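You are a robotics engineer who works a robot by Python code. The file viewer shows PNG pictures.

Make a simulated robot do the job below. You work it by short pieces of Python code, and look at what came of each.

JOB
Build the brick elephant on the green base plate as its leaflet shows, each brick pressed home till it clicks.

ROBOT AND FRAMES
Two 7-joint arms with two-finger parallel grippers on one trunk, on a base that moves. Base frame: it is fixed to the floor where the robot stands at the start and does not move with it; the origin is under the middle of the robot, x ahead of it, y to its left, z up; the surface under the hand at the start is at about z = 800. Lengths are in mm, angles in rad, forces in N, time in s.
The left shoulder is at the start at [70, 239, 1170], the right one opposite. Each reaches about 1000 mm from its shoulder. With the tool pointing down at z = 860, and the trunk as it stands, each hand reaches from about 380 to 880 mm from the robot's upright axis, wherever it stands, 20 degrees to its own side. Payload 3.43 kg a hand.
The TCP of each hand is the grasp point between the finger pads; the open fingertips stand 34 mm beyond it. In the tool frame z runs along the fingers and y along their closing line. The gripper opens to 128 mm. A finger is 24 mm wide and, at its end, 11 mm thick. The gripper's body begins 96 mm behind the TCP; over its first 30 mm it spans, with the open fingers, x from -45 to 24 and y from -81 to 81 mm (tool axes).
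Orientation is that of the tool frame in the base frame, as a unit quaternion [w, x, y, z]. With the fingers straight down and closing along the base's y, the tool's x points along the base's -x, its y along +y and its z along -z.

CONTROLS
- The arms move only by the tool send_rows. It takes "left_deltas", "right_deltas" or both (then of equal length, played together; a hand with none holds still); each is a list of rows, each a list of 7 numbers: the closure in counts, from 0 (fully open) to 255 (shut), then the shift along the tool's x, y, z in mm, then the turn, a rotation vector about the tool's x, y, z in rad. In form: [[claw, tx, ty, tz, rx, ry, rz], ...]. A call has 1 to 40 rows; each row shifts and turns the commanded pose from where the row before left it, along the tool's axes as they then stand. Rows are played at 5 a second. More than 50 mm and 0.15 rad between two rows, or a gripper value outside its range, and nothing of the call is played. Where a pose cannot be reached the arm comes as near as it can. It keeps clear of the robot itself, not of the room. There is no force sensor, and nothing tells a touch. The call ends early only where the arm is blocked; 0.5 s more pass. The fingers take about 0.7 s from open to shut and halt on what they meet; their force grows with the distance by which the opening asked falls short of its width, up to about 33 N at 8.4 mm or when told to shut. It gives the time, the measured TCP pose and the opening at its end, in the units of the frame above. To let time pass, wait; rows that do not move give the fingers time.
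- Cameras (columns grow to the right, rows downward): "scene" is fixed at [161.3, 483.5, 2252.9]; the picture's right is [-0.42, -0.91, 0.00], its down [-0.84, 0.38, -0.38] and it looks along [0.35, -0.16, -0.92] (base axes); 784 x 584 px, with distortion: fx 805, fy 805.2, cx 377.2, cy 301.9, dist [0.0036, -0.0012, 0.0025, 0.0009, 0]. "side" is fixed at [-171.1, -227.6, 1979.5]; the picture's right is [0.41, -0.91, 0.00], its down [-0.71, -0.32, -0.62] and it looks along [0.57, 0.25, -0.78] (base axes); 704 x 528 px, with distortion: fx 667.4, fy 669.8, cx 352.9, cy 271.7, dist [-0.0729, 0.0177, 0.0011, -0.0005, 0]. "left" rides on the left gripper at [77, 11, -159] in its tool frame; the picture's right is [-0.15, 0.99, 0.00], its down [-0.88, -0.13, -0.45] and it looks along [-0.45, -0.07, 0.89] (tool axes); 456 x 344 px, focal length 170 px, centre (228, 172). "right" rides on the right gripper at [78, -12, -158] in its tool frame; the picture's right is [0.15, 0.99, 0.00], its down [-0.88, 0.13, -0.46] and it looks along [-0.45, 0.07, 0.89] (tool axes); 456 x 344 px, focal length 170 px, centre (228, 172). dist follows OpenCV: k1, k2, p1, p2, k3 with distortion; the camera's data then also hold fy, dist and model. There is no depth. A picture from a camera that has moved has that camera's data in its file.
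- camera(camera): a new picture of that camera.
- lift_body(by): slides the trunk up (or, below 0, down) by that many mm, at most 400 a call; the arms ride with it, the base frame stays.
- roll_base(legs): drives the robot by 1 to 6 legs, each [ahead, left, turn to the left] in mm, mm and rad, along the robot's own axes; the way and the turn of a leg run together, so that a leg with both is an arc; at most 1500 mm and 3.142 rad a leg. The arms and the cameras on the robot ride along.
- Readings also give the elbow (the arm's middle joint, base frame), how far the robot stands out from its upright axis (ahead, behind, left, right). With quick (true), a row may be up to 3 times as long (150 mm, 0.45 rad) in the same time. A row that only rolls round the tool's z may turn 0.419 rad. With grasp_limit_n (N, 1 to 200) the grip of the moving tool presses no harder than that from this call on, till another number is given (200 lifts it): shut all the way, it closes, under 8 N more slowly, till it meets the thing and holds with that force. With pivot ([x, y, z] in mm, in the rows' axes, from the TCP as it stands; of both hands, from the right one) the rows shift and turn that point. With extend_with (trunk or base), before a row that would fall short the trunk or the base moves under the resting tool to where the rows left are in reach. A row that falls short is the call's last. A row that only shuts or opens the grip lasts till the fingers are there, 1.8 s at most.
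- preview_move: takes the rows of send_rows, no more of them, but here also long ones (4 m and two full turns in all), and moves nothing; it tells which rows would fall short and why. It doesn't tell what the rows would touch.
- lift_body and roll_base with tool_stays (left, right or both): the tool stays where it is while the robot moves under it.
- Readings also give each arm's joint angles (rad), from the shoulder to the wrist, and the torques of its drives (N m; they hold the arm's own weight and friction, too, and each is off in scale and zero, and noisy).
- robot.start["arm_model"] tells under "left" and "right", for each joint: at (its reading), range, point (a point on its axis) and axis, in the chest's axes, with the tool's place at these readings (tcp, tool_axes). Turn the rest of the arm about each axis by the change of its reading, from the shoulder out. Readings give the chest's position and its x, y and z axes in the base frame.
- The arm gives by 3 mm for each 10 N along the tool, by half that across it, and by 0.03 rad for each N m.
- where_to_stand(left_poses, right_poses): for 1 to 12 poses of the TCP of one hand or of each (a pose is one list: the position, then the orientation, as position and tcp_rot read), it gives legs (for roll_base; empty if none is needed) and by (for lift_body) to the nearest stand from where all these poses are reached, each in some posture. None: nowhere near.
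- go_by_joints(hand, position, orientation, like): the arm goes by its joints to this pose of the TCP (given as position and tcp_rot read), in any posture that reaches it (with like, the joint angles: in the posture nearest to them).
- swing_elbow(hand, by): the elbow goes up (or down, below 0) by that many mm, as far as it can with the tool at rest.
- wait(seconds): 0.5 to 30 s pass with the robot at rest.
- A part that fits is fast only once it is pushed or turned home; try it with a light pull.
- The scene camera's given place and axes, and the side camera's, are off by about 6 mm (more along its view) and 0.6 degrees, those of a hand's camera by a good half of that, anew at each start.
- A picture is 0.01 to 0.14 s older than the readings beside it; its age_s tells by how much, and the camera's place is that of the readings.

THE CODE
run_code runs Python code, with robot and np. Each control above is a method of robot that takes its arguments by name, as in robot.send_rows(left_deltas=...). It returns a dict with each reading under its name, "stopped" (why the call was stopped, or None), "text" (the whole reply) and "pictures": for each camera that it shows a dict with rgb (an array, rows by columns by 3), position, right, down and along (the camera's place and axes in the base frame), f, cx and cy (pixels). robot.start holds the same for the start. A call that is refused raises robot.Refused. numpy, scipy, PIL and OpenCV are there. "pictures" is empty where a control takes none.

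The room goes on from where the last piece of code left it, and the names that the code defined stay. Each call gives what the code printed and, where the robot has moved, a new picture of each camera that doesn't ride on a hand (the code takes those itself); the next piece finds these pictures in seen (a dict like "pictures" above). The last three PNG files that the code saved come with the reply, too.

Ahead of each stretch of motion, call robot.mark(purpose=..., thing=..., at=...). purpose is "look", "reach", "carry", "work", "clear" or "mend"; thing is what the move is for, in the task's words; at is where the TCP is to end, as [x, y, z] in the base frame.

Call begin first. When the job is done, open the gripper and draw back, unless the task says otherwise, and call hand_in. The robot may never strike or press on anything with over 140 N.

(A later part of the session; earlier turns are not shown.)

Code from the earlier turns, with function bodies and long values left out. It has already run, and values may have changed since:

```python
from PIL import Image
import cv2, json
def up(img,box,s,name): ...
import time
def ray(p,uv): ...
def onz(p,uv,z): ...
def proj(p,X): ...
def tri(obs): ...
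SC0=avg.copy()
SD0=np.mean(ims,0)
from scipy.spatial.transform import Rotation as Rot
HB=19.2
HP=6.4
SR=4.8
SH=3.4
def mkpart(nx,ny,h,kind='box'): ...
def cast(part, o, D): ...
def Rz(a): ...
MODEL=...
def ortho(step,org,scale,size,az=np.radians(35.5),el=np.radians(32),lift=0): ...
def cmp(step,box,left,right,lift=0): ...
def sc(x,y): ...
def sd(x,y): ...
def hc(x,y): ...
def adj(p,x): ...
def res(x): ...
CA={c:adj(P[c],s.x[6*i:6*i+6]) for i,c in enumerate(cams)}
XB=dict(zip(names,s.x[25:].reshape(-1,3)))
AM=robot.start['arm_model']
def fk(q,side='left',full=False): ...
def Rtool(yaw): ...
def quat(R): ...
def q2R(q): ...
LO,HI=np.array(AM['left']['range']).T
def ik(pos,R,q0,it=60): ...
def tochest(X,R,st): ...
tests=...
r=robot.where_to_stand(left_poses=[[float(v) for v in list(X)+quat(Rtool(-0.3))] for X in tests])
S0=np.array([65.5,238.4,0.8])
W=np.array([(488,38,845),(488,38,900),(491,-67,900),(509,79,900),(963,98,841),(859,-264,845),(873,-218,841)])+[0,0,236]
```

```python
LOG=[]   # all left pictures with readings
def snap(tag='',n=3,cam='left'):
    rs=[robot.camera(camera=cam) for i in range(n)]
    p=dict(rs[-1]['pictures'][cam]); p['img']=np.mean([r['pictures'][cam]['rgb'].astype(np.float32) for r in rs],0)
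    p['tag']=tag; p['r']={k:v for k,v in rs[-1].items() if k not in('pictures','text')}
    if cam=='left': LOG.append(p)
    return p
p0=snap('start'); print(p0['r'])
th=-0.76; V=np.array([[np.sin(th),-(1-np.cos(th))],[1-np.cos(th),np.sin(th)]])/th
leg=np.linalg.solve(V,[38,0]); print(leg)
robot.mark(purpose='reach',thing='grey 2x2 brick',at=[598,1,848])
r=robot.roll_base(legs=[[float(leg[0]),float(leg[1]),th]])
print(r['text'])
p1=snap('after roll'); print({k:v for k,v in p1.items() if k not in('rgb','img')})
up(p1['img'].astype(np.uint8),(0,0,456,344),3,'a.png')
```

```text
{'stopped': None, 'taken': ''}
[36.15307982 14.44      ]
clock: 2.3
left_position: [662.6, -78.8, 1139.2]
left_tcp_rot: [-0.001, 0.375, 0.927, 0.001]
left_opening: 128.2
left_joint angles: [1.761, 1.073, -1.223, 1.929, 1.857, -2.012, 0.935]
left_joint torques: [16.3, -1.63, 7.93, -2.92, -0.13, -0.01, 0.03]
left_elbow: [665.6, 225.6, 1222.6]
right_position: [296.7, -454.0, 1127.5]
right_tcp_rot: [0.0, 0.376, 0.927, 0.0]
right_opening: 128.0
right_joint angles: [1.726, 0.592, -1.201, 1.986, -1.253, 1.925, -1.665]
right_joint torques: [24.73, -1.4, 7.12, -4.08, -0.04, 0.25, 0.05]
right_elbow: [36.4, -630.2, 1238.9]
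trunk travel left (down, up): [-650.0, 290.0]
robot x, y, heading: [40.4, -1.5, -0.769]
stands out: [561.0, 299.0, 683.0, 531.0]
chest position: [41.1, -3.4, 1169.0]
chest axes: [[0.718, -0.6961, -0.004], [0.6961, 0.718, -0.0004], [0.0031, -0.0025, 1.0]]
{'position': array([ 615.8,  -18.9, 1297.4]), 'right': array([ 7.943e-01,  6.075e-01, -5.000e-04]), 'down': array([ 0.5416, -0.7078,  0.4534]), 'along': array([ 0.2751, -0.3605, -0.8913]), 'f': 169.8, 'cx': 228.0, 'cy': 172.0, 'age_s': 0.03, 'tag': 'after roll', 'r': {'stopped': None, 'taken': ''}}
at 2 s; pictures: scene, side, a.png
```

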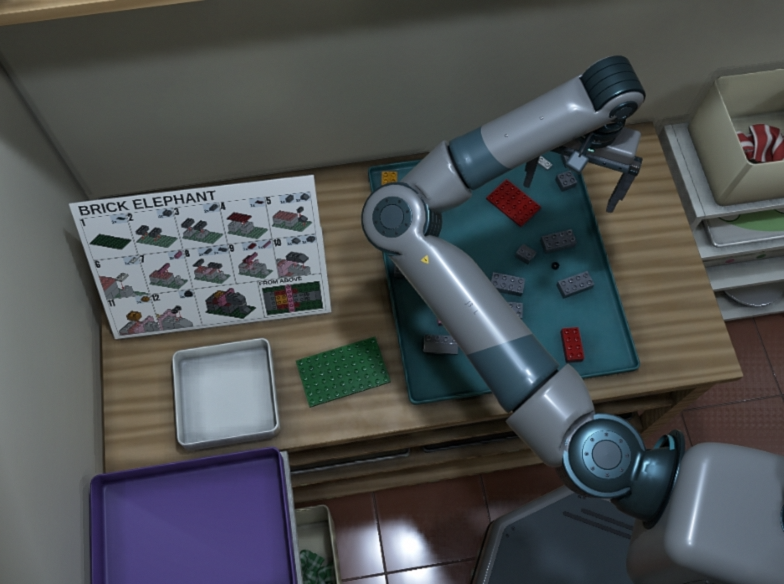

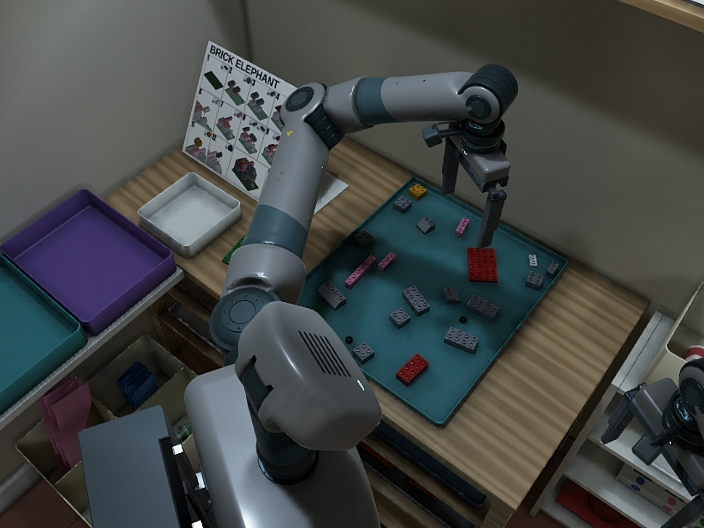

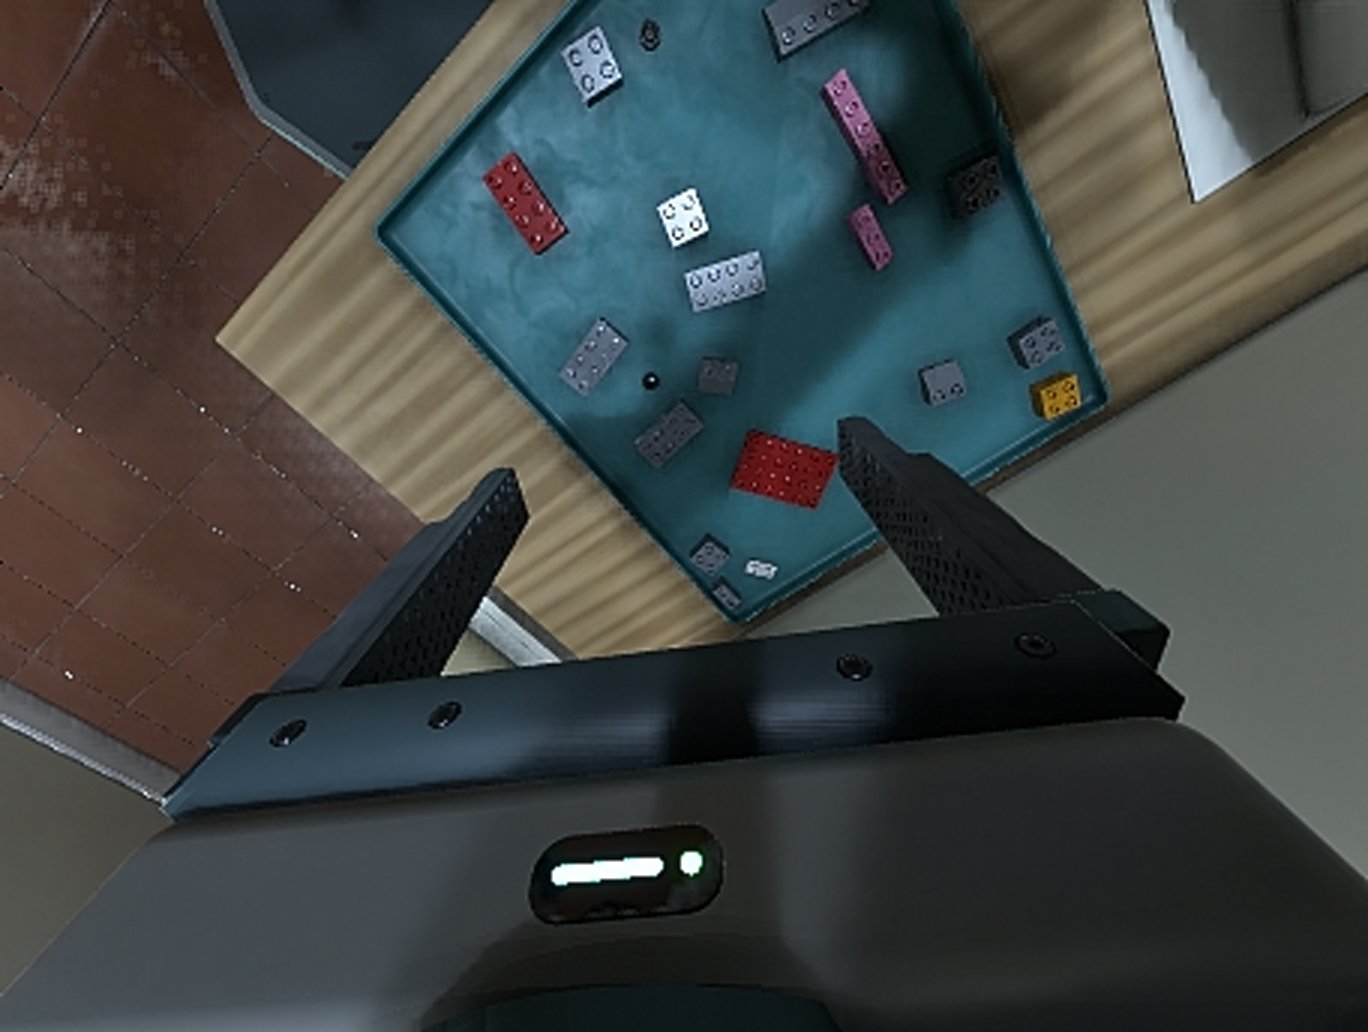

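```python
SC1=snap(cam='scene',n=4); SD1=snap(cam='side',n=4)
p0['r']=dict(robot.start); p1['r']={k:v for k,v in r.items() if k not in('pictures','text')}
NS=16
_ang=np.arange(NS)*2*np.pi/NS; _cs=np.c_[np.cos(_ang),np.sin(_ang)]*(1+ (np.pi/NS)**2/3)
def mesh(pt):
    # list of (vertices, normal, class) for the body
    a,b,h=pt['a'],pt['b'],pt['h']; F=[]
    if pt['kind']=='box':
        F=[([(-a,-b,h),(a,-b,h),(a,b,h),(-a,b,h)],(0,0,1),0),([(a,-b,0),(a,b,0),(a,b,h),(a,-b,h)],(1,0,0),1),
           ([(-a,-b,0),(-a,b,0),(-a,b,h),(-a,-b,h)],(-1,0,0),2),([(-a,b,0),(a,b,0),(a,b,h),(-a,b,h)],(0,1,0),3),([(-a,-b,0),(a,-b,0),(a,-b,h),(-a,-b,h)],(0,-1,0),4)]
    elif pt['kind']=='slope':
        l=pt['lip']; n=np.array([h-l,0,a])
        F=[([(-a,-b,h),(0,-b,h),(0,b,h),(-a,b,h)],(0,0,1),0),([(a,-b,0),(a,b,0),(a,b,l),(a,-b,l)],(1,0,0),1),
           ([(-a,-b,0),(-a,b,0),(-a,b,h),(-a,-b,h)],(-1,0,0),2),([(-a,b,0),(a,b,0),(a,b,l),(0,b,h),(-a,b,h)],(0,1,0),3),
           ([(-a,-b,0),(a,-b,0),(a,-b,l),(0,-b,h),(-a,-b,h)],(0,-1,0),4),([(0,-b,h),(a,-b,l),(a,b,l),(0,b,h)],n,5)]
    return [(np.array(v,float),np.array(n,float),c) for v,n,c in F]
NC=9
def draw(lab,cam,pt,R,t,base,org,SS):
    o=(cam['position']-t)@R
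    def px(V): return np.round(((proj(cam,V@R.T+t)-org+0.5)*SS-0.5)*16).astype(np.int32)
    def cyl(cs,r,z0,z1,cs_,ct):
        cs=np.array(cs,float); cs=cs[np.argsort(-((cs-o[:2])**2).sum(1))]
        ring=cs[:,None,:]+r*_cs[None]
        lo=px(np.dstack([ring,np.full(ring.shape[:2],z0)]).reshape(-1,3)).reshape(len(cs),NS,2)
        hi=px(np.dstack([ring,np.full(ring.shape[:2],z1)]).reshape(-1,3)).reshape(len(cs),NS,2)
        for l,h in zip(lo,hi):
            cv2.fillConvexPoly(lab,cv2.convexHull(np.vstack([l,h]))[:,0],int(base+cs_),8,4)
            cv2.fillConvexPoly(lab,h,int(base+ct),8,4)
    if pt['kind']=='round': cyl([(0,0)],pt['a'],0,pt['h'],1,0)
    else:
        for V,n,c in mesh(pt):
            if n@(o-V[0])>0: cv2.fillConvexPoly(lab,px(V),int(base+c),8,4)
    if pt['studs']:
        if pt.get('halo',True):
            cs=np.array(pt['studs']);ring=cs[:,None,:]+(SR+0.9)*_cs[None]
            for l in px(np.dstack([ring,np.full(ring.shape[:2],pt['h'])]).reshape(-1,3)).reshape(len(cs),NS,2): cv2.fillConvexPoly(lab,l,int(base+8),8,4)
        cyl(pt['studs'],SR,pt['h'],pt['h']+SH,6,7)
def bbox(cam,objs,m):
    V=[]
    for pt,R,t in objs:
        a,b,h=pt['a'],pt['b'],pt['h']+SH
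        V.append(np.array([(x,y,z) for x in(-a,a) for y in(-b,b) for z in(0,h)])@R.T+t)
    uv=proj(cam,np.vstack(V)); Hh,Ww=cam['img'].shape[:2]
    return (int(max(0,uv[:,0].min()-m)),int(max(0,uv[:,1].min()-m)),int(min(Ww,uv[:,0].max()+m+1)),int(min(Hh,uv[:,1].max()+m+1)))
def labels(cam,objs,box,SS):
    x0,y0,x1,y1=box; lab=np.zeros(((y1-y0)*SS,(x1-x0)*SS),np.uint8)
    for i,(pt,R,t) in enumerate(objs): draw(lab,cam,pt,R,t,1+NC*i,np.array([x0,y0]),SS)
    return lab
def cover(lab,SS,cl):
    Hh,Ww=lab.shape[0]//SS,lab.shape[1]//SS
    return np.stack([cv2.resize(cv2.compare(lab,int(c),cv2.CMP_EQ),(Ww,Hh),interpolation=cv2.INTER_AREA) for c in cl],-1).astype(np.float32)/255
def paint(lab,SS,lut):
    Hh,Ww=lab.shape[0]//SS,lab.shape[1]//SS
    return cv2.resize(lut[lab],(Ww,Hh),interpolation=cv2.INTER_AREA)
def gb(a,s): 
    b=cv2.GaussianBlur(a,(0,0),s); return b.reshape(a.shape)
def fit(f,x0,steps,prior=None,mask=None,blurs=(1.5,1.0,0.6,0.6,0.6,0.6),SS=6,hp=3.0,only=None,marg=3,verbose=False,neff=12.0):
    """f(x)->(cam,objs). returns x, cov, info"""
    x=np.array(x0,float); steps=np.array(steps,float)
    for bl in blurs:
        cam,objs=f(x); box=bbox(cam,objs if only is None else [objs[i] for i in only],9); X0,Y0,X1,Y1=box
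        lab=labels(cam,objs,box,SS); cl=[c for c in np.nonzero(np.bincount(lab.ravel()))[0] if c>0]
        Cv=cover(lab,SS,cl)
        sel=[k for k,c in enumerate(cl) if only is None or (c-1)//NC in only]
        m=cv2.dilate((Cv[...,sel].sum(-1)>0.05).astype(np.uint8),np.ones((2*marg+1,)*2,np.uint8))>0
        valid=np.ones(m.shape,np.float32) if mask is None else mask[Y0:Y1,X0:X1].astype(np.float32)
        m&=valid>0
        v3=valid[...,None]; n1=gb(v3,bl)+1e-4; n2=gb(v3,hp*max(1,bl))+1e-4
        def flt(a): a=a*v3; return (gb(a,bl)/n1-gb(a,hp*max(1,bl))/n2)[m]
        I=flt(np.sqrt(cam['img'][Y0:Y1,X0:X1]+12)*16)
        B=flt(Cv); w=np.ones(len(I))
        for k in range(3):
            Bw=B*w[:,None]; c=np.linalg.solve(Bw.T@B+1e-2*np.eye(len(cl)),Bw.T@I); E=I-B@c
            e=np.sqrt((E**2).mean(1)); sg=max(1.4*np.median(e),0.5); w=1/(1+(e/(2*sg))**2)
        lut=np.zeros((256,3),np.float32); lut[cl]=c
        J=[]
        for i in range(len(x)):
            d=np.zeros(len(x));d[i]=steps[i]
            a=paint(labels(*f(x+d),box,SS),SS,lut); b=paint(labels(*f(x-d),box,SS),SS,lut)
            Ji=flt((a-b)/(2*steps[i])); Ji=Ji-B@np.linalg.solve(Bw.T@B+1e-2*np.eye(len(cl)),Bw.T@Ji)
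            J.append(Ji.ravel())
        J=np.array(J).T; W3=np.repeat(w,3)/(sg**2*neff)
        Hs=J.T@(J*W3[:,None]); g=J.T@(W3*E.ravel())
        H0=Hs.copy()
        if prior is not None:
            mu,sd_=prior; Pi=np.diag(1/np.array(sd_,float)**2); Hs=Hs+Pi; g=g+Pi@(np.array(mu)-x)
        dx=np.linalg.solve(Hs+1e-9*np.eye(len(x)),g); x=x+dx*(1.2 if bl<0.7 else 1.3)
        if verbose: print(np.round(x,3),round(float(sg),2))
    return x,np.linalg.inv(Hs),dict(sg=sg,r2=1-(w[:,None]*E**2).sum()/(w[:,None]*I**2).sum(),H=H0,last=dx,n=int(m.sum()))
def overlay(cam,objs,s=8,m=10,box=None,gam=0.8,mask=None,both=True):
    box=box or bbox(cam,objs,m); x0,y0,x1,y1=box
    im=cv2.resize(cam['img'][y0:y1,x0:x1],None,fx=s,fy=s,interpolation=cv2.INTER_CUBIC)
    im=(np.clip(im/max(120,np.percentile(im,99.5)),0,1)**gam*255).astype(np.uint8)
    lab=labels(cam,objs,box,s).astype(int); lab=np.where((lab>0)&((lab-1)%NC==8),lab-8,lab)
    e=(lab!=np.roll(lab,1,0))|(lab!=np.roll(lab,1,1)); o=im.copy(); o[e]=(255,255,0)
    if mask is not None:
        mm=cv2.resize(mask[y0:y1,x0:x1].astype(np.uint8),None,fx=s,fy=s,interpolation=cv2.INTER_NEAREST)==0
        o[mm]=(o[mm]*0.6+np.array([0,0,90])).astype(np.uint8)
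    return np.hstack([im,o]) if both else o
def tile(ims,Wd=1500):
    rows=[];cur=[];w=0
    for i in ims:
        if cur and w+i.shape[1]>Wd: rows.append(cur);cur=[];w=0
        cur.append(i);w+=i.shape[1]
    rows.append(cur); out=[]
    Wd=max(sum(i.shape[1] for i in c) for c in rows)
    for c in rows:
        h=max(i.shape[0] for i in c); rr=np.hstack([np.pad(i,((0,h-i.shape[0]),(0,0),(0,0))) for i in c])
        out.append(np.pad(rr,((0,2),(0,Wd-rr.shape[1]),(0,0))))
    return np.vstack(out)
_n=[0]
def show(a):
    _n[0]+=1; Image.fromarray(a).save(f'v{_n[0]}.png')
# initial headings from the scene picture: two points along local +x (or +y)
def hd(a,b):
    A=onz(CA['scene'],[sc(*a),sc(*b)],827); d=A[1]-A[0]; return np.arctan2(d[1],d[0])
H2=np.pi/2
PARTS={ # part, yaw of local x
'g22a':(mkpart(2,2,HB),hd((780,1143),(867,1145))),'g22b':(mkpart(2,2,HB),hd((730,860),(815,863))),
'g22c':(mkpart(2,2,HB),hd((173,643),(253,645))),'g22d':(mkpart(2,2,HB),hd((120,330),(197,324))),
'g22e':(mkpart(2,2,HB),hd((985,225),(1056,203))),'orange':(mkpart(2,2,HB),hd((108,207),(186,205))),
'redbr':(mkpart(2,4,HB),hd((1010,990),(1092,985))),'g24a':(mkpart(2,4,HB),hd((668,712),(826,737))+H2),
'g24b':(mkpart(2,4,HB),hd((991,755),(1141,705))+H2),'g24c':(mkpart(2,4,HB),hd((906,532),(1060,496))+H2),
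'p6':(mkpart(1,6,HB),hd((365,757),(411,943))+H2),'p3a':(mkpart(1,3,HB),hd((423,660),(437,736))+H2),'p3b':(mkpart(1,3,HB),hd((501,218),(531,281))+H2),
'g12':(mkpart(1,2,HB),hd((1034,115),(1046,146))+H2),'white':(mkpart(1,2,HP),hd((906,150),(936,173))+H2),
'redpl':(mkpart(6,4,HP),hd((733,245),(906,383))),
's24':(mkpart(2,4,HB,'slope'),hd((345,1042),(473,1049))-H2),'s22a':(mkpart(2,2,HB,'slope'),hd((351,354),(390,358))-H2),
's22b':(mkpart(2,2,HB,'slope'),hd((808,604),(843,626))+H2),
'blkA':(mkpart(1,1,HP,'round'),0),'blkB':(mkpart(1,1,HP,'round'),0)}
POSE={}
scn=dict(CA['scene']);scn['img']=SC0; sdn=dict(CA['side']);sdn['img']=SD0
ZT=808.0; ims=[]; t0=time.time()
for n,(pt,yw) in PARTS.items():
    c=XB[n][:2].copy()
    if pt['kind']=='slope': c+=8*np.array([np.cos(yw),np.sin(yw)])
    f=lambda x:(scn,[(pt,Rz(x[2]),np.array([x[0],x[1],ZT]))])
    x,cv,inf=fit(f,[*c,yw],[0.6,0.6,0.03],prior=([*c,yw],[3,3,0.2 if pt['kind']!='round' else 1e-3]),blurs=(1,.6,.6,.6,.6))
    POSE[n]=np.array([x[0],x[1],ZT,x[2]]); print(n,np.round(x,3),np.round(x-[*c,yw],2),round(inf['r2'],2))
    ims.append(overlay(*f(x),s=6,m=4,both=False))
scn1=dict(scn);scn1['img']=SC1['img']
BASE=mkpart(10,6,HP)
f=lambda x:(scn1,[(BASE,Rz(x[2]),np.array([x[0],x[1],803.5]))])
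x,cv,inf=fit(f,[625,348,-0.108-H2],[0.6,0.6,0.01],verbose=True); POSE['base']=np.array([x[0],x[1],803.5,x[2]])
print(time.time()-t0)
show(tile(ims)); show(overlay(*f(x),s=7,m=4))
```

```text
g22a [488.777  37.446  -2.046] [ 0.41 -0.73 -0.03] 0.93
g22b [597.919   1.385  -2.08 ] [ 0.16  0.27 -0.05] 0.93
g22c [769.732 157.92   -2.037] [ 0.06 -0.22 -0.02] 0.85
g22d [908.717 115.947  -1.843] [0.73 0.06 0.06] 0.86
g22e [ 812.423 -235.359   -1.635] [-0.36  0.3   0.02] 0.87
orange [963.714  97.692  -2.007] [ 0.24  0.06 -0.04] 0.77
redbr [492.616 -67.687  -1.916] [ 1.52 -1.05  0.01] 0.83
g24a [ 6.5414e+02 -1.4098e+01 -6.5000e-01] [-0.64  0.38 -0.05] 0.89
g24b [ 5.98834e+02 -1.35287e+02 -6.00000e-02] [ 0.31 -0.21  0.02] 0.91
g24c [ 6.95655e+02 -1.51507e+02 -1.58000e-01] [0.23 0.25 0.01] 0.9
p6 [677.533 126.053   4.481] [ 0.31  0.05 -0.  ] 0.94
p3a [728.255  82.812   4.45 ] [ 0.34 -0.19  0.03] 0.91
p3b [896.897 -38.885   4.636] [-0.2   0.22 -0.01] 0.93
g12 [ 859.129 -263.844    4.496] [-0.15  0.11 -0.02] 0.79
white [ 872.733 -217.797   -1.208] [-0.09  0.29 -0.01] 0.97
redpl [ 813.567 -114.62    -2.774] [-0.32  0.14 -0.  ] 0.86
s24 [594.891 157.873  -3.636] [ 1.16 -0.41 -0.01] 0.87
s22a [870.917  40.655  -3.692] [ 1.12 -0.46 -0.01] 0.91
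s22b [699.308 -81.038  -1.019] [-0.8   0.57  0.04] 0.91
blkA [509.029  78.76   -0.   ] [-0.41  0.08 -0.  ] 0.95
blkB [ 653.223 -122.499   -0.   ] [ 0.07  0.16 -0.  ] 0.96
[624.557 347.681  -1.681] 2.46
[624.885 347.165  -1.681] 2.61
[624.934 346.988  -1.681] 3.29
[625.003 346.876  -1.68 ] 3.28
[625.059 346.813  -1.68 ] 3.28
[625.077 346.722  -1.681] 3.29
5.826910018920898
at 2 s; pictures: v1.png, v2.png
```

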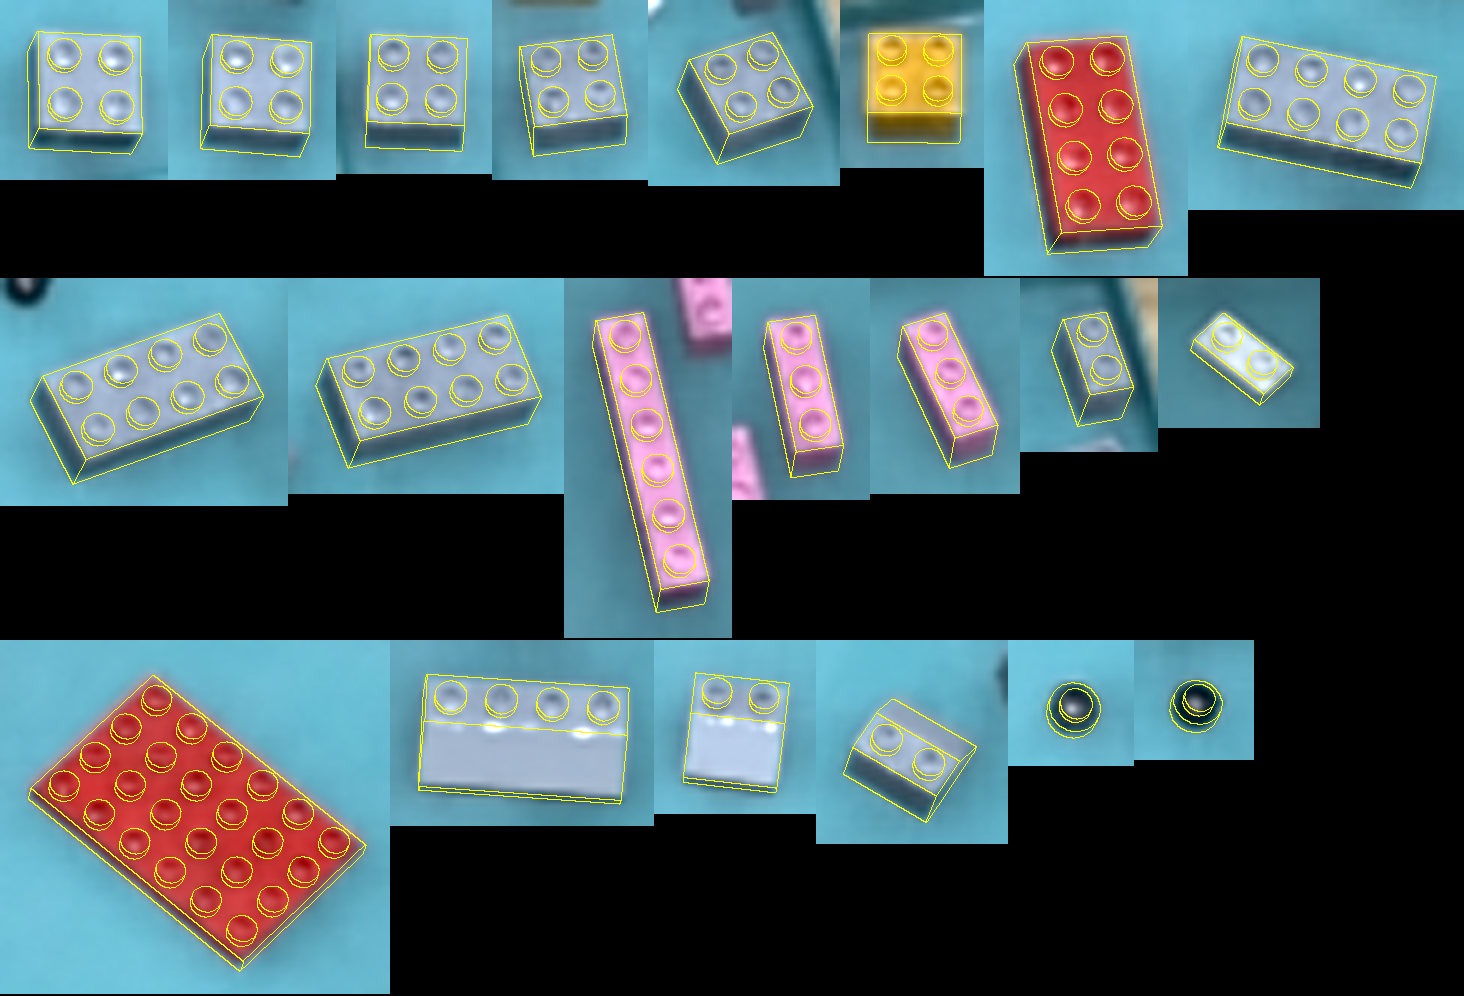

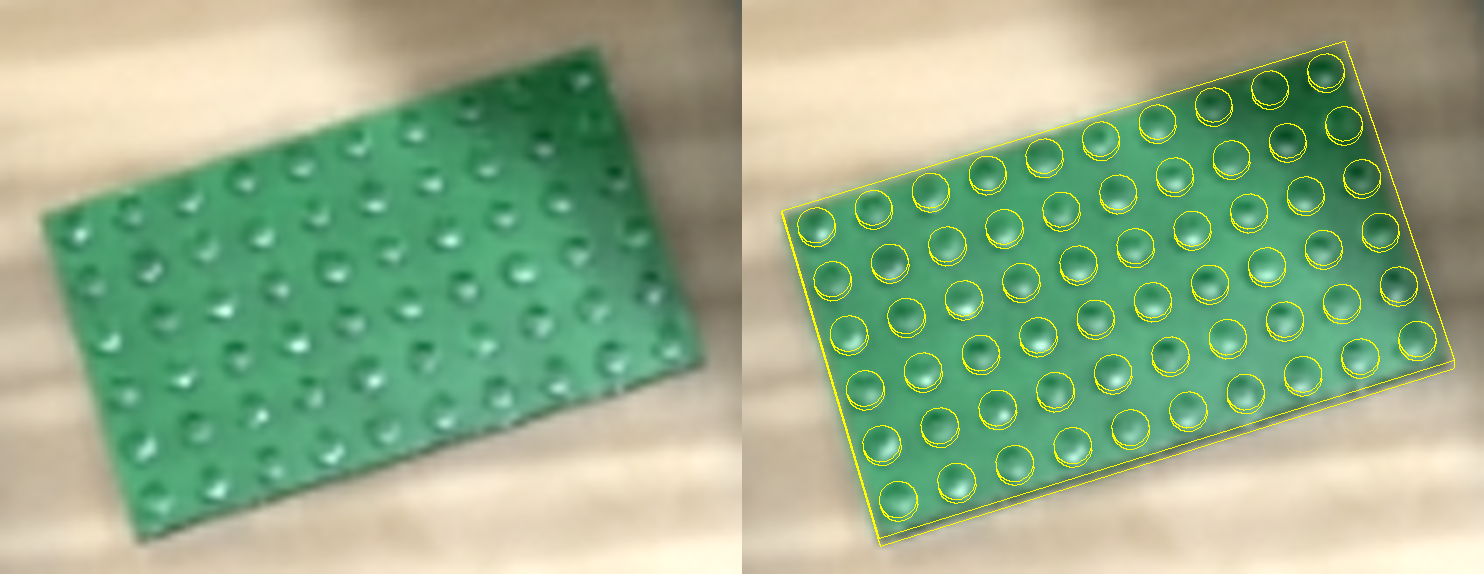

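```python
ST=dict(r=p1['r'],pos=np.array(p1['r']['left_position'],float),R=q2R(p1['r']['left_tcp_rot']),claw=0.0)
HIST=[]
def cnt(w): return float(np.clip(255*(1-w/128.0),0,255))
def meas(r=None):
    r=r or ST['r']; return np.array(r['left_position'],float),q2R(r['left_tcp_rot'])
def ypr(R):
    v=R@np.diag([-1.,1,-1]); yaw=np.arctan2(v[1,0],v[0,0]); tl=Rot.from_matrix(v@Rz(-yaw)).as_rotvec()
    return yaw,tl[:2]
def torows(poses):
    p,R=ST['pos'],ST['R']; rows=[]
    for p2,R2,c in poses:
        rows.append([float(c)]+[float(v) for v in R.T@(p2-p)]+[float(v) for v in Rot.from_matrix(R.T@R2).as_rotvec()]); p,R=p2,R2
    return rows
def play(poses,quiet=False,**kw):
    rows=torows(poses); r=robot.send_rows(left_deltas=rows,**kw)
    ST['pos'],ST['R'],ST['claw']=np.array(poses[-1][0],float),poses[-1][1],poses[-1][2]
    ST['r']={k:v for k,v in r.items() if k!='pictures'}
    p,R=meas(); e=p-ST['pos']; er=Rot.from_matrix(R@ST['R'].T).as_rotvec()
    HIST.append(dict(cmd=ST['pos'].copy(),Rc=ST['R'],r=ST['r']))
    if not quiet or r['stopped']: print(f"t={r['clock']} n={len(rows)} cmd={np.round(ST['pos'],1)} meas={p} err={np.round(e,1)} rerr={np.round(er,3)} yaw={ypr(R)[0]:.3f} open={r['left_opening']} chest={r['chest position'][2]} stop={r['stopped']}")
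    return r
def path(wps,R1=None,claw=None,vmax=42,acc=14,rad=35,rot=(0,1),cl=(0,1),wmax=0.14,yawdir=None,nmin=1):
    """rounded polyline from the commanded pose through wps; turn and grip change spread over given parts of the way"""
    Pp=[ST['pos']]+[np.array(w,float) for w in wps]; pts=[Pp[0]]
    for i in range(1,len(Pp)-1):
        a,b,c=Pp[i-1],Pp[i],Pp[i+1]; la,lc=np.linalg.norm(a-b),np.linalg.norm(c-b)
        A=b+(a-b)/la*min(rad,la*0.5); C=b+(c-b)/lc*min(rad,lc*0.5)
        pts+=[(1-t)**2*A+2*t*(1-t)*b+t*t*C for t in np.linspace(0,1,12)]
    pts.append(Pp[-1]); pts=np.array(pts); s=np.r_[0,np.cumsum(np.linalg.norm(np.diff(pts,axis=0),axis=1))]; Ls=s[-1]
    R0=ST['R']; R1=R0 if R1 is None else R1; rv=Rot.from_matrix(R1@R0.T).as_rotvec()
    if yawdir is not None and rv[2]*yawdir<0 and abs(rv[2])>1: rv=rv*(1-2*np.pi/np.linalg.norm(rv))
    c0=ST['claw']; c1=c0 if claw is None else claw
    for n in range(nmin,80):
        k=np.arange(n)+0.5; v=np.minimum(np.minimum(k,n-k)*acc,vmax)
        if v.sum()<Ls: continue
        u=np.cumsum(v)/v.sum(); ur=np.clip((u-rot[0])/(rot[1]-rot[0]),0,1)
        if np.diff(np.r_[0,ur]).max()*np.linalg.norm(rv)<=wmax: break
    uc=np.clip((u-cl[0])/(cl[1]-cl[0]),0,1)
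    return [(np.array([np.interp(a*Ls,s,pts[:,j]) for j in range(3)]),Rot.from_rotvec(rv*b).as_matrix()@R0,c0+(c1-c0)*c) for a,b,c in zip(u,ur,uc)]
def look(tag='',n=3):
    p=snap(tag,n); p['r']=dict(ST['r']); p['cmd']=(ST['pos'].copy(),ST['R'].copy()); return p
x,y,z,yw=POSE['g22b']
ps=path([(x,y,900)],Rtool(yw+H2),cnt(50))
print(robot.preview_move(left_deltas=torows(ps))['text'])
robot.mark(purpose='reach',thing='grey 2x2 brick',at=[x,y,848])
r=play(ps); print(r['text'])
p2=look('hover g22b')
up(p2['img'].astype(np.uint8),(0,0,456,344),3,'a.png')
```

```text
every row is in reach
t=5.8 n=10 cmd=[597.9   1.4 900. ] meas=[597.    2.5 898.7] err=[-0.9  1.1 -1.3] rerr=[ 0.001  0.004 -0.002] yaw=-0.512 open=50.2 chest=1170.3 stop=None
clock: 5.8
left_position: [597.0, 2.5, 898.7]
left_tcp_rot: [-0.002, 0.253, 0.967, 0.0]
left_opening: 50.2
left_joint angles: [1.48, 1.374, -1.578, 2.361, 1.491, -1.517, 1.248]
left_joint torques: [11.34, 2.24, 8.1, 0.46, 0.09, -0.19, 0.13]
left_elbow: [629.0, 339.1, 1161.4]
right_position: [297.7, -453.1, 1129.1]
right_tcp_rot: [-0.001, 0.376, 0.927, -0.001]
right_opening: 128.0
right_joint angles: [1.726, 0.59, -1.203, 1.983, -1.255, 1.927, -1.667]
right_joint torques: [26.2, -0.32, 8.07, -3.44, 0.0, 0.14, 0.18]
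right_elbow: [33.4, -630.2, 1241.3]
left joints allow a turn about the tool's z of: [4.189, -1.745]
trunk travel left (down, up): [-650.0, 290.0]
robot x, y, heading: [40.4, -1.4, -0.767]
stands out: [549.0, 299.0, 727.0, 529.0]
chest position: [40.7, -1.6, 1170.3]
chest axes: [[0.7188, -0.6952, -0.0034], [0.6952, 0.7188, -0.001], [0.0031, -0.0016, 1.0]]
at 6 s; pictures: scene, side, a.png
```

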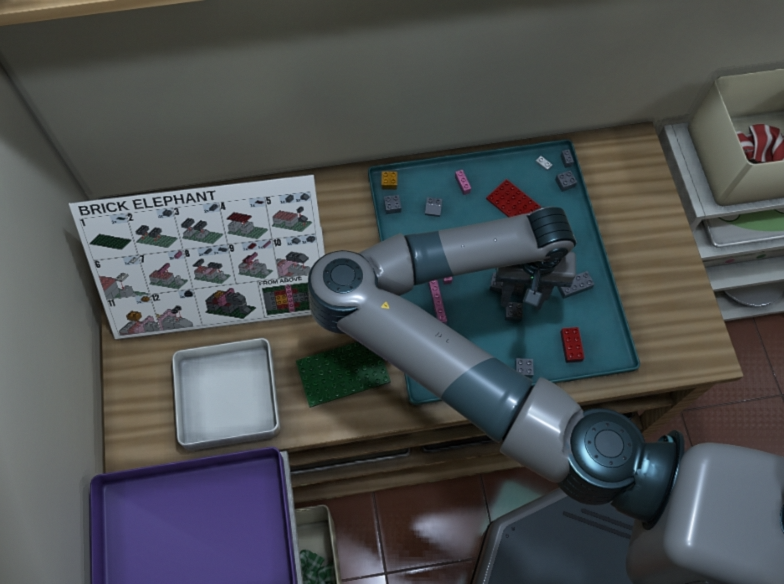

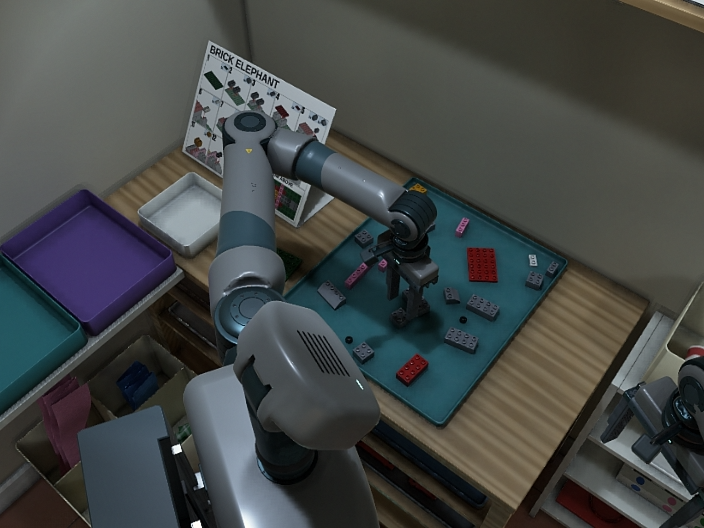

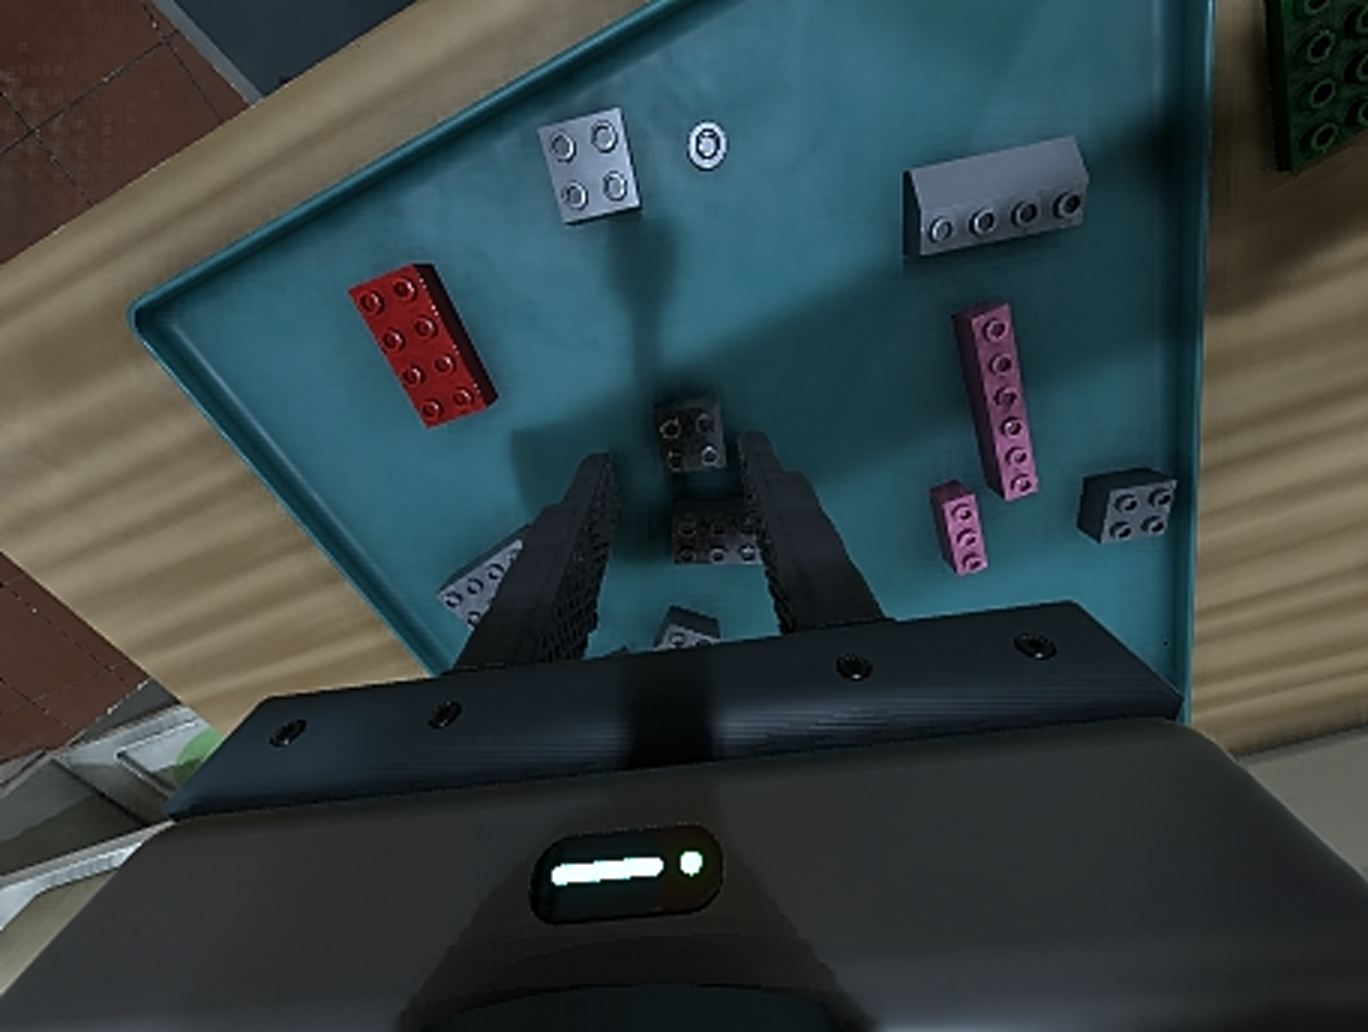

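```python
def objof(n):
    x,y,z,yw=POSE[n]; return (PARTS[n][0] if n!='base' else BASE,Rz(yw),np.array([x,y,z]))
ims=[]
for n in ['redbr','g22a','p6','s24','g22c','p3a','blkA','g22b']:
    pt,R,t=objof(n); yw=POSE[n][3]
    f=lambda x:(p2,[(pt,Rz(x[3]),x[:3])])
    x,cv,inf=fit(f,[*t,yw],[0.4,0.4,0.6,0.02],prior=([*t,yw],[5,5,4,0.1 if n!='blkA' else 1e-3]),blurs=(2,1.5,1,.6,.6,.6))
    print(n,np.round(x-[*t,yw],2),round(inf['r2'],2),np.round(np.sqrt(np.diag(cv)),2))
    ims.append(overlay(*f(x),s=8,m=4))
show(tile(ims[:4],1700)); show(tile(ims[4:],1500))
```

```text
redbr [ 0.73 -1.3  -7.42  0.01] 0.83 [0.09 0.17 0.36 0.  ]
g22a [ 0.94  0.54 -5.37  0.01] 0.83 [0.08 0.05 0.41 0.  ]
p6 [ 1.5   1.87 -5.33  0.  ] 0.85 [0.24 0.14 0.4  0.  ]
s24 [ 0.47  2.46 -5.47  0.01] 0.86 [0.07 0.09 0.21 0.  ]
g22c [ 0.99  2.26 -4.59  0.01] 0.83 [0.44 0.21 0.47 0.01]
p3a [-0.02  1.65 -2.69  0.01] 0.92 [0.37 0.09 0.48 0.  ]
blkA [ 1.18  0.56 -3.71  0.  ] 0.87 [0.08 0.09 0.59 0.  ]
g22b [-1.31  2.29  2.61 -0.  ] 0.2 [0.64 0.51 2.11 0.02]
at 6 s; pictures: v3.png, v4.png
```

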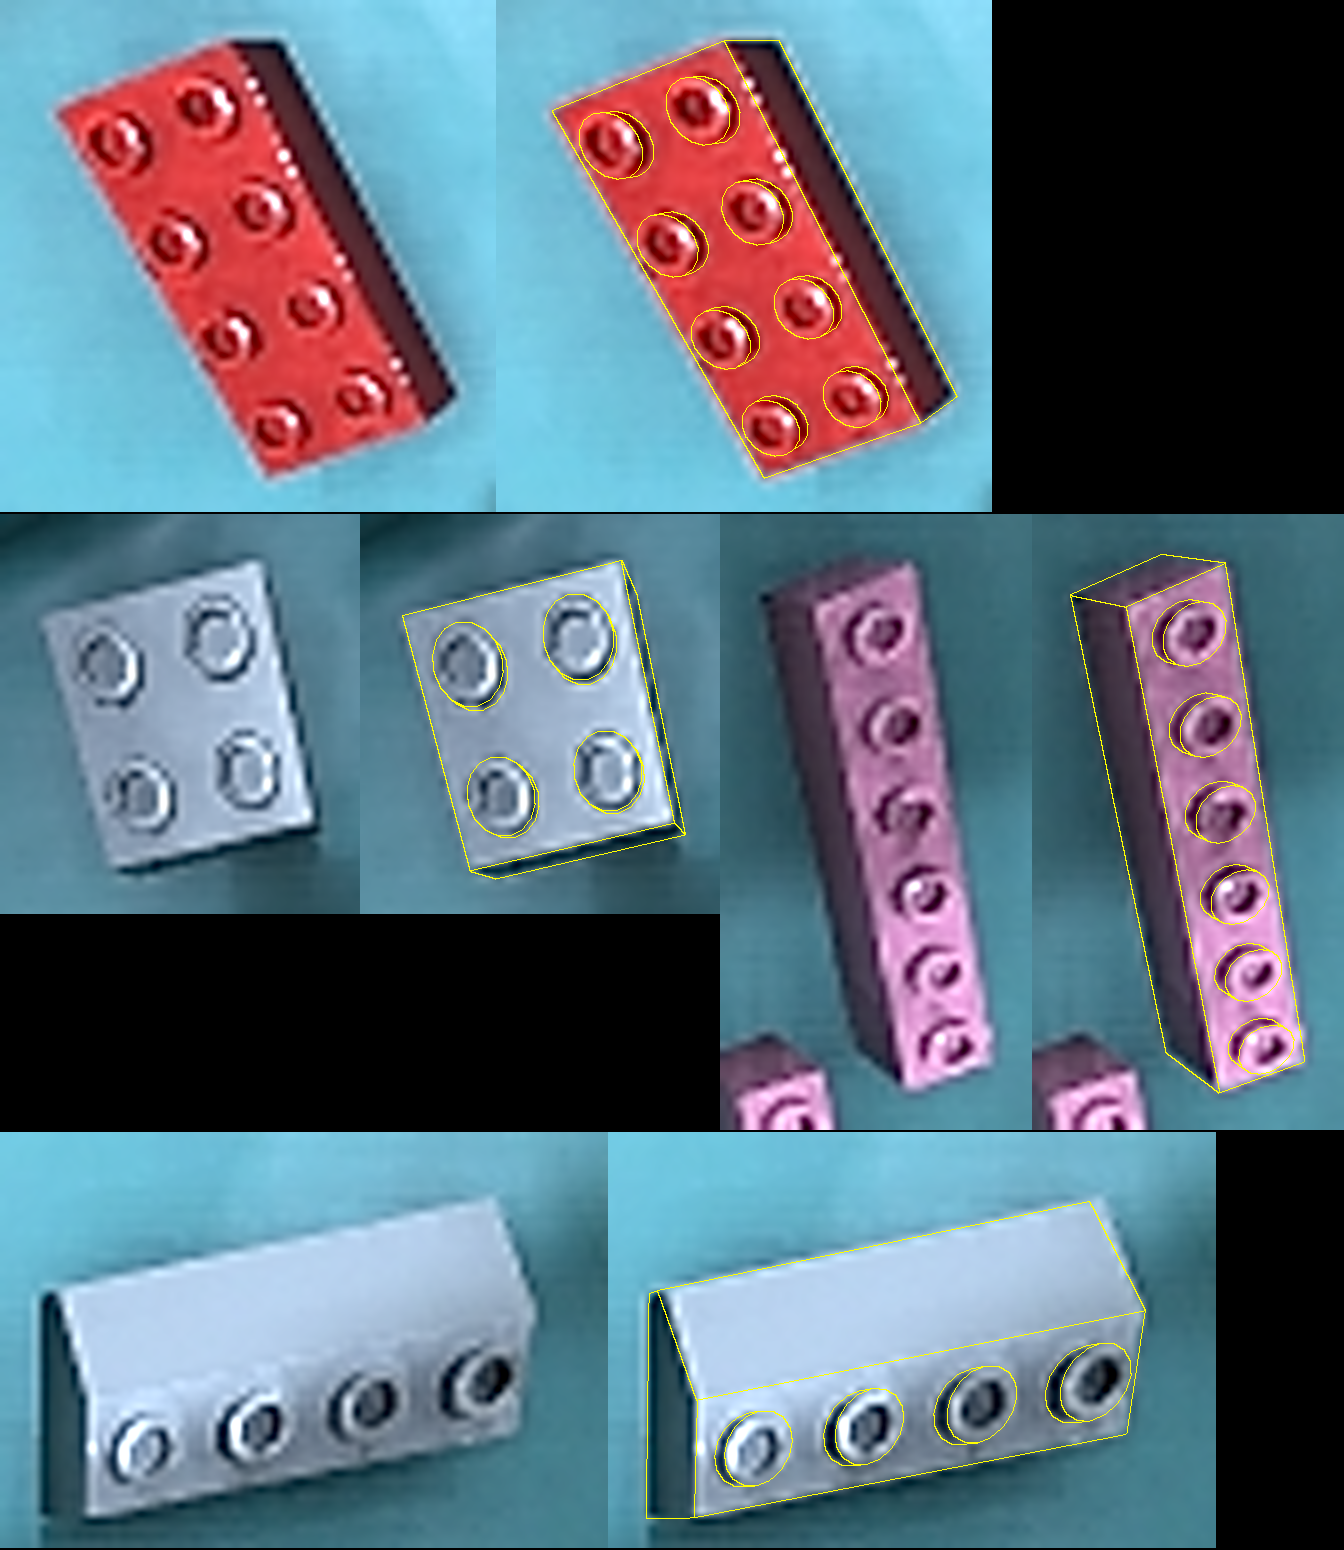

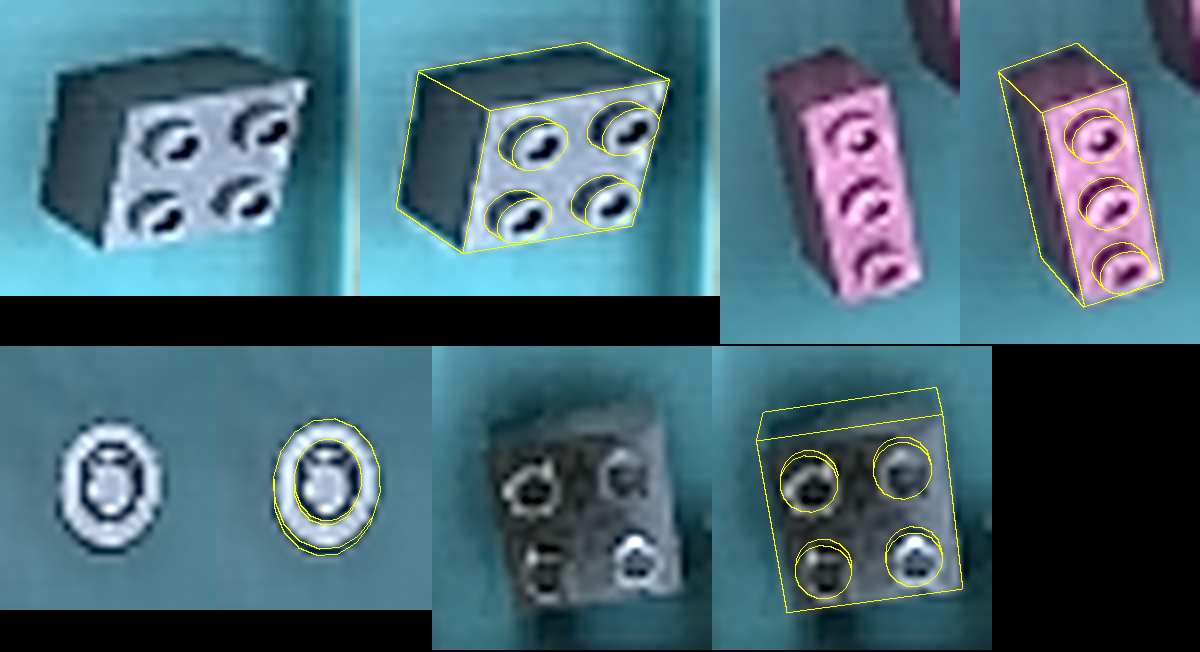

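```python
NC=11; HR=3.0
def draw(lab,cam,pt,R,t,base,org,SS):
    o=(cam['position']-t)@R; sr=pt.get('sr',SR); sh=pt.get('sh',SH); hr=pt.get('hr',HR)
    def px(V): return np.round(((proj(cam,V@R.T+t)-org+0.5)*SS-0.5)*16).astype(np.int32)
    def rings(cs,r,z):
        ring=cs[:,None,:]+r*_cs[None]
        return px(np.dstack([ring,np.full(ring.shape[:2],z)]).reshape(-1,3)).reshape(len(cs),NS,2)
    def fp(V,c): cv2.fillConvexPoly(lab,V,int(base+c),8,4)
    if pt['kind']=='round':
        cs=np.zeros((1,2)); l=rings(cs,pt['a'],0)[0]; h=rings(cs,pt['a'],pt['h'])[0]
        fp(cv2.convexHull(np.vstack([l,h]))[:,0],1); fp(h,0)
    else:
        for V,n,c in mesh(pt):
            if n@(o-V[0])>0: fp(px(V),c)
    if pt['studs']:
        cs=np.array(pt['studs'],float); cs=cs[np.argsort(-((cs-o[:2])**2).sum(1))]; h=pt['h']
        for l in rings(cs,sr+0.9,h): fp(l,8)
        for l,u,hu,hl in zip(rings(cs,sr,h),rings(cs,sr,h+sh),rings(cs,hr,h+sh),rings(cs,hr,h)):
            fp(cv2.convexHull(np.vstack([l,u]))[:,0],6); fp(u,7); fp(hu,9)
            ar,pp=cv2.intersectConvexConvex(hu.astype(np.float32),hl.astype(np.float32))
            if ar>0: fp(np.round(pp[:,0]).astype(np.int32),10)
def fit(f,x0,steps,prior=None,mask=None,blurs=(1.5,1.0,0.6,0.6,0.6,0.6),SS=6,hp=3.0,only=None,marg=3,verbose=False,neff=12.0,fixed=None):
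    x=np.array(x0,float); steps=np.array(steps,float)
    for bl in blurs:
        cam,objs=f(x); box=bbox(cam,objs if only is None else [objs[i] for i in only],9); X0,Y0,X1,Y1=box
        lab=labels(cam,objs,box,SS); cl=[c for c in np.nonzero(np.bincount(lab.ravel()))[0] if c>0]
        Cv=cover(lab,SS,cl)
        sel=[k for k,c in enumerate(cl) if only is None or (c-1)//NC in only]
        m=cv2.dilate((Cv[...,sel].sum(-1)>0.05).astype(np.uint8),np.ones((2*marg+1,)*2,np.uint8))>0
        valid=np.ones(m.shape,np.float32) if mask is None else mask[Y0:Y1,X0:X1].astype(np.float32)
        m&=valid>0
        v3=valid[...,None]; n1=gb(v3,bl)+1e-4; n2=gb(v3,hp*max(1,bl))+1e-4
        def flt(a): a=a*v3; return (gb(a,bl)/n1-gb(a,hp*max(1,bl))/n2)[m]
        I=flt(np.log(cam['img'][Y0:Y1,X0:X1]+25)*80)
        B=flt(Cv); w=np.ones(len(I))
        for k in range(4):
            Bw=B*w[:,None]; G=np.linalg.inv(Bw.T@B+1e-2*np.eye(len(cl))); c=G@(Bw.T@I); E=I-B@c
            Cn=(E*w[:,None]).T@E/w.sum(); ev,U=np.linalg.eigh(Cn); ev=np.maximum(ev,0.06*ev[-1])+0.1; Wh=U/np.sqrt(ev)
            e2=((E@Wh)**2).sum(1); w=1/(1+e2/8)
        lut=np.zeros((256,3),np.float32); lut[cl]=c@Wh; E=E@Wh
        J=[]
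        for i in range(len(x)):
            d=np.zeros(len(x));d[i]=steps[i]
            a=paint(labels(*f(x+d),box,SS),SS,lut); b=paint(labels(*f(x-d),box,SS),SS,lut)
            Ji=flt((a-b)/(2*steps[i])); Ji=Ji-B@(G@(Bw.T@Ji)); J.append(Ji.ravel())
        J=np.array(J).T; W3=np.repeat(w,3)/neff
        Hs=J.T@(J*W3[:,None]); g=J.T@(W3*E.ravel()); H0=Hs.copy(); g0=g.copy(); xl=x.copy()
        if prior is not None:
            mu,sd_=prior; Pi=np.diag(1/np.array(sd_,float)**2); Hs=Hs+Pi; g=g+Pi@(np.array(mu)-x)
        dx=np.linalg.solve(Hs+1e-9*np.eye(len(x)),g); x=x+dx*1.2
        if verbose: print(np.round(x,3),np.round(np.sqrt(ev),2))
    return x,np.linalg.inv(Hs),dict(r2=1-(w[:,None]*E**2).sum()/(w[:,None]*(I@Wh)**2).sum(),H=H0,g=g0,xl=xl,last=dx,n=int(m.sum()))
np.set_printoptions(suppress=True,linewidth=170)
for n in ['redbr','g22a','p6','s24','g22c','p3a']:
    pt,R,t=objof(n); yw=POSE[n][3]; t=t+[1,1,-5.5]
    def f(x):
        q=mkpart(pt['nx'],pt['ny'],x[4],pt['kind']); q['a']+=x[5];q['b']+=x[5];q['sr']=x[6];q['sh']=x[7];q['hr']=x[8]
        return (p2,[(q,Rz(x[3]),x[:3])])
    x0=[*t,yw,19.2,0,4.7,4,3]
    x,cv,inf=fit(f,x0,[0.4,0.4,0.6,0.02,0.6,0.3,0.3,0.5,0.3],prior=(x0,[5,5,4,0.1,3,1,1,2,1]),blurs=(1.5,1,.6,.6,.6,.6,.6,.6),SS=8)
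    print(n,np.round(x[:4]-x0[:4],2),np.round(x[4:],2),round(inf['r2'],2),np.round(np.sqrt(np.diag(cv)),2))
```

```text
redbr [ 0.09 -1.37  1.46  0.01] [17.23  0.08  4.38  4.28  3.29] 0.86 [0.14 0.33 0.77 0.   0.33 0.09 0.19 0.3  0.15]
g22a [-0.3  -0.55 -0.04  0.01] [18.21  0.08  3.87  2.35  3.46] 0.85 [0.13 0.06 1.83 0.   1.78 0.07 0.14 0.46 0.11]
p6 [0.73 1.1  1.02 0.  ] [18.01  0.22  4.63  3.84  2.96] 0.88 [0.27 0.16 0.56 0.   0.34 0.06 0.15 0.29 0.13]
s24 [-0.67  1.2   2.09  0.01] [17.44  0.05  4.64  3.84  3.06] 0.85 [0.13 0.22 0.63 0.   0.42 0.07 0.13 0.28 0.11]
g22c [0.35 1.5  0.93 0.01] [18.72 -0.04  4.71  3.96  2.92] 0.83 [0.7  0.35 0.83 0.01 0.37 0.13 0.23 0.27 0.22]
p3a [0.86 1.1  1.62 0.01] [17.99  0.24  4.8   4.23  2.73] 0.92 [0.53 0.12 0.78 0.   0.47 0.08 0.16 0.29 0.2 ]
at 6 s; pictures: none, as the robot has not moved
```

```python
SR=4.65; SH=4.0; HR=3.0; GAP=0.1
def remake(pt): return mkpart(pt['nx'],pt['ny'],pt['h'],pt['kind'])
PARTS={n:(remake(pt),y) for n,(pt,y) in PARTS.items()}; BASE=remake(BASE)
MODEL=[(m[0],remake(m[1]))+m[2:] for m in MODEL]
def camR(p): return np.array([p['right'],p['down'],p['along']]).T
# nominal mount from the three pictures
Rs=[];ts=[]
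for p in (p0,p1,p2):
    tp,tR=meas(p['r']); Rs.append(tR.T@camR(p)); ts.append(tR.T@(p['position']-tp)); print(np.round(ts[-1],1),np.round(Rot.from_matrix(Rs[-1]).as_rotvec(),4))
HE0=(Rot.from_matrix(np.array(Rs)).mean().as_matrix(),np.mean(ts,0)); HE=HE0
def mkcam(p,tp=None,tR=None,he=None):
    he=he or HE
    if tp is None: tp,tR=p.get('tool') or meas(p['r'])
    Rc=tR@he[0]
    return dict(position=tp+tR@he[1],right=Rc[:,0],down=Rc[:,1],along=Rc[:,2],f=169.8,cx=228.0,cy=172.0,img=p['img'] if p is not None else None)
TOOLCAM=lambda p=None,he=None: mkcam(p,np.zeros(3),np.eye(3),he)
def fingermask(opening,grow=2.0):
    c=TOOLCAM(); m=np.ones((344,456),np.uint8); w=opening/2
    for s in(-1,1):
        for (za,zb,th,xw) in[(-6,34,12.5,12.5),(-100,6,21,15)]:
            V=np.array([(x,s*(w+y),z) for x in(-xw-grow+1,xw+grow-1) for y in(-grow+1,th+grow-1) for z in(za,zb+0.5)])
            cv2.fillConvexPoly(m,cv2.convexHull(np.round(proj(c,V)).astype(np.int32))[:,0],0)
    cv2.fillPoly(m,[np.array([(0,275),(52,262),(84,229),(358,197),(392,205),(456,290),(456,344),(0,344)])],0)
    m[:2]=0;m[:,:2]=0;m[:,-2:]=0
    return m
ims=[]
for p in(p1,p2):
    c=TOOLCAM(p); w=p['r']['left_opening']/2; box=(150,125,310,195); s=9
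    im=cv2.resize(p['img'][box[1]:box[3],box[0]:box[2]],None,fx=s,fy=s,interpolation=cv2.INTER_CUBIC); im=(np.clip(im/150,0,1)**0.6*255).astype(np.uint8).copy()
    for sg in(-1,1):
        for V in [(12,sg*w,34),(-12,sg*w,34),(12,sg*(w+11),34),(12,sg*w,0),(-12,sg*w,0)]:
            uv=(proj(c,V)[0]-box[:2]+0.5)*s-0.5; cv2.circle(im,tuple(int(round(a)) for a in uv),3,(255,255,0),-1)
    ims.append(im)
show(np.vstack(ims))
```

```text
[  77.7    9.3 -155.2] [-0.3486 -0.4047  1.6815]
[  75.7   10.7 -158. ] [-0.3487 -0.4071  1.6839]
[  75.    10.2 -158.2] [-0.3491 -0.4047  1.6818]
at 6 s; pictures: v5.png
```

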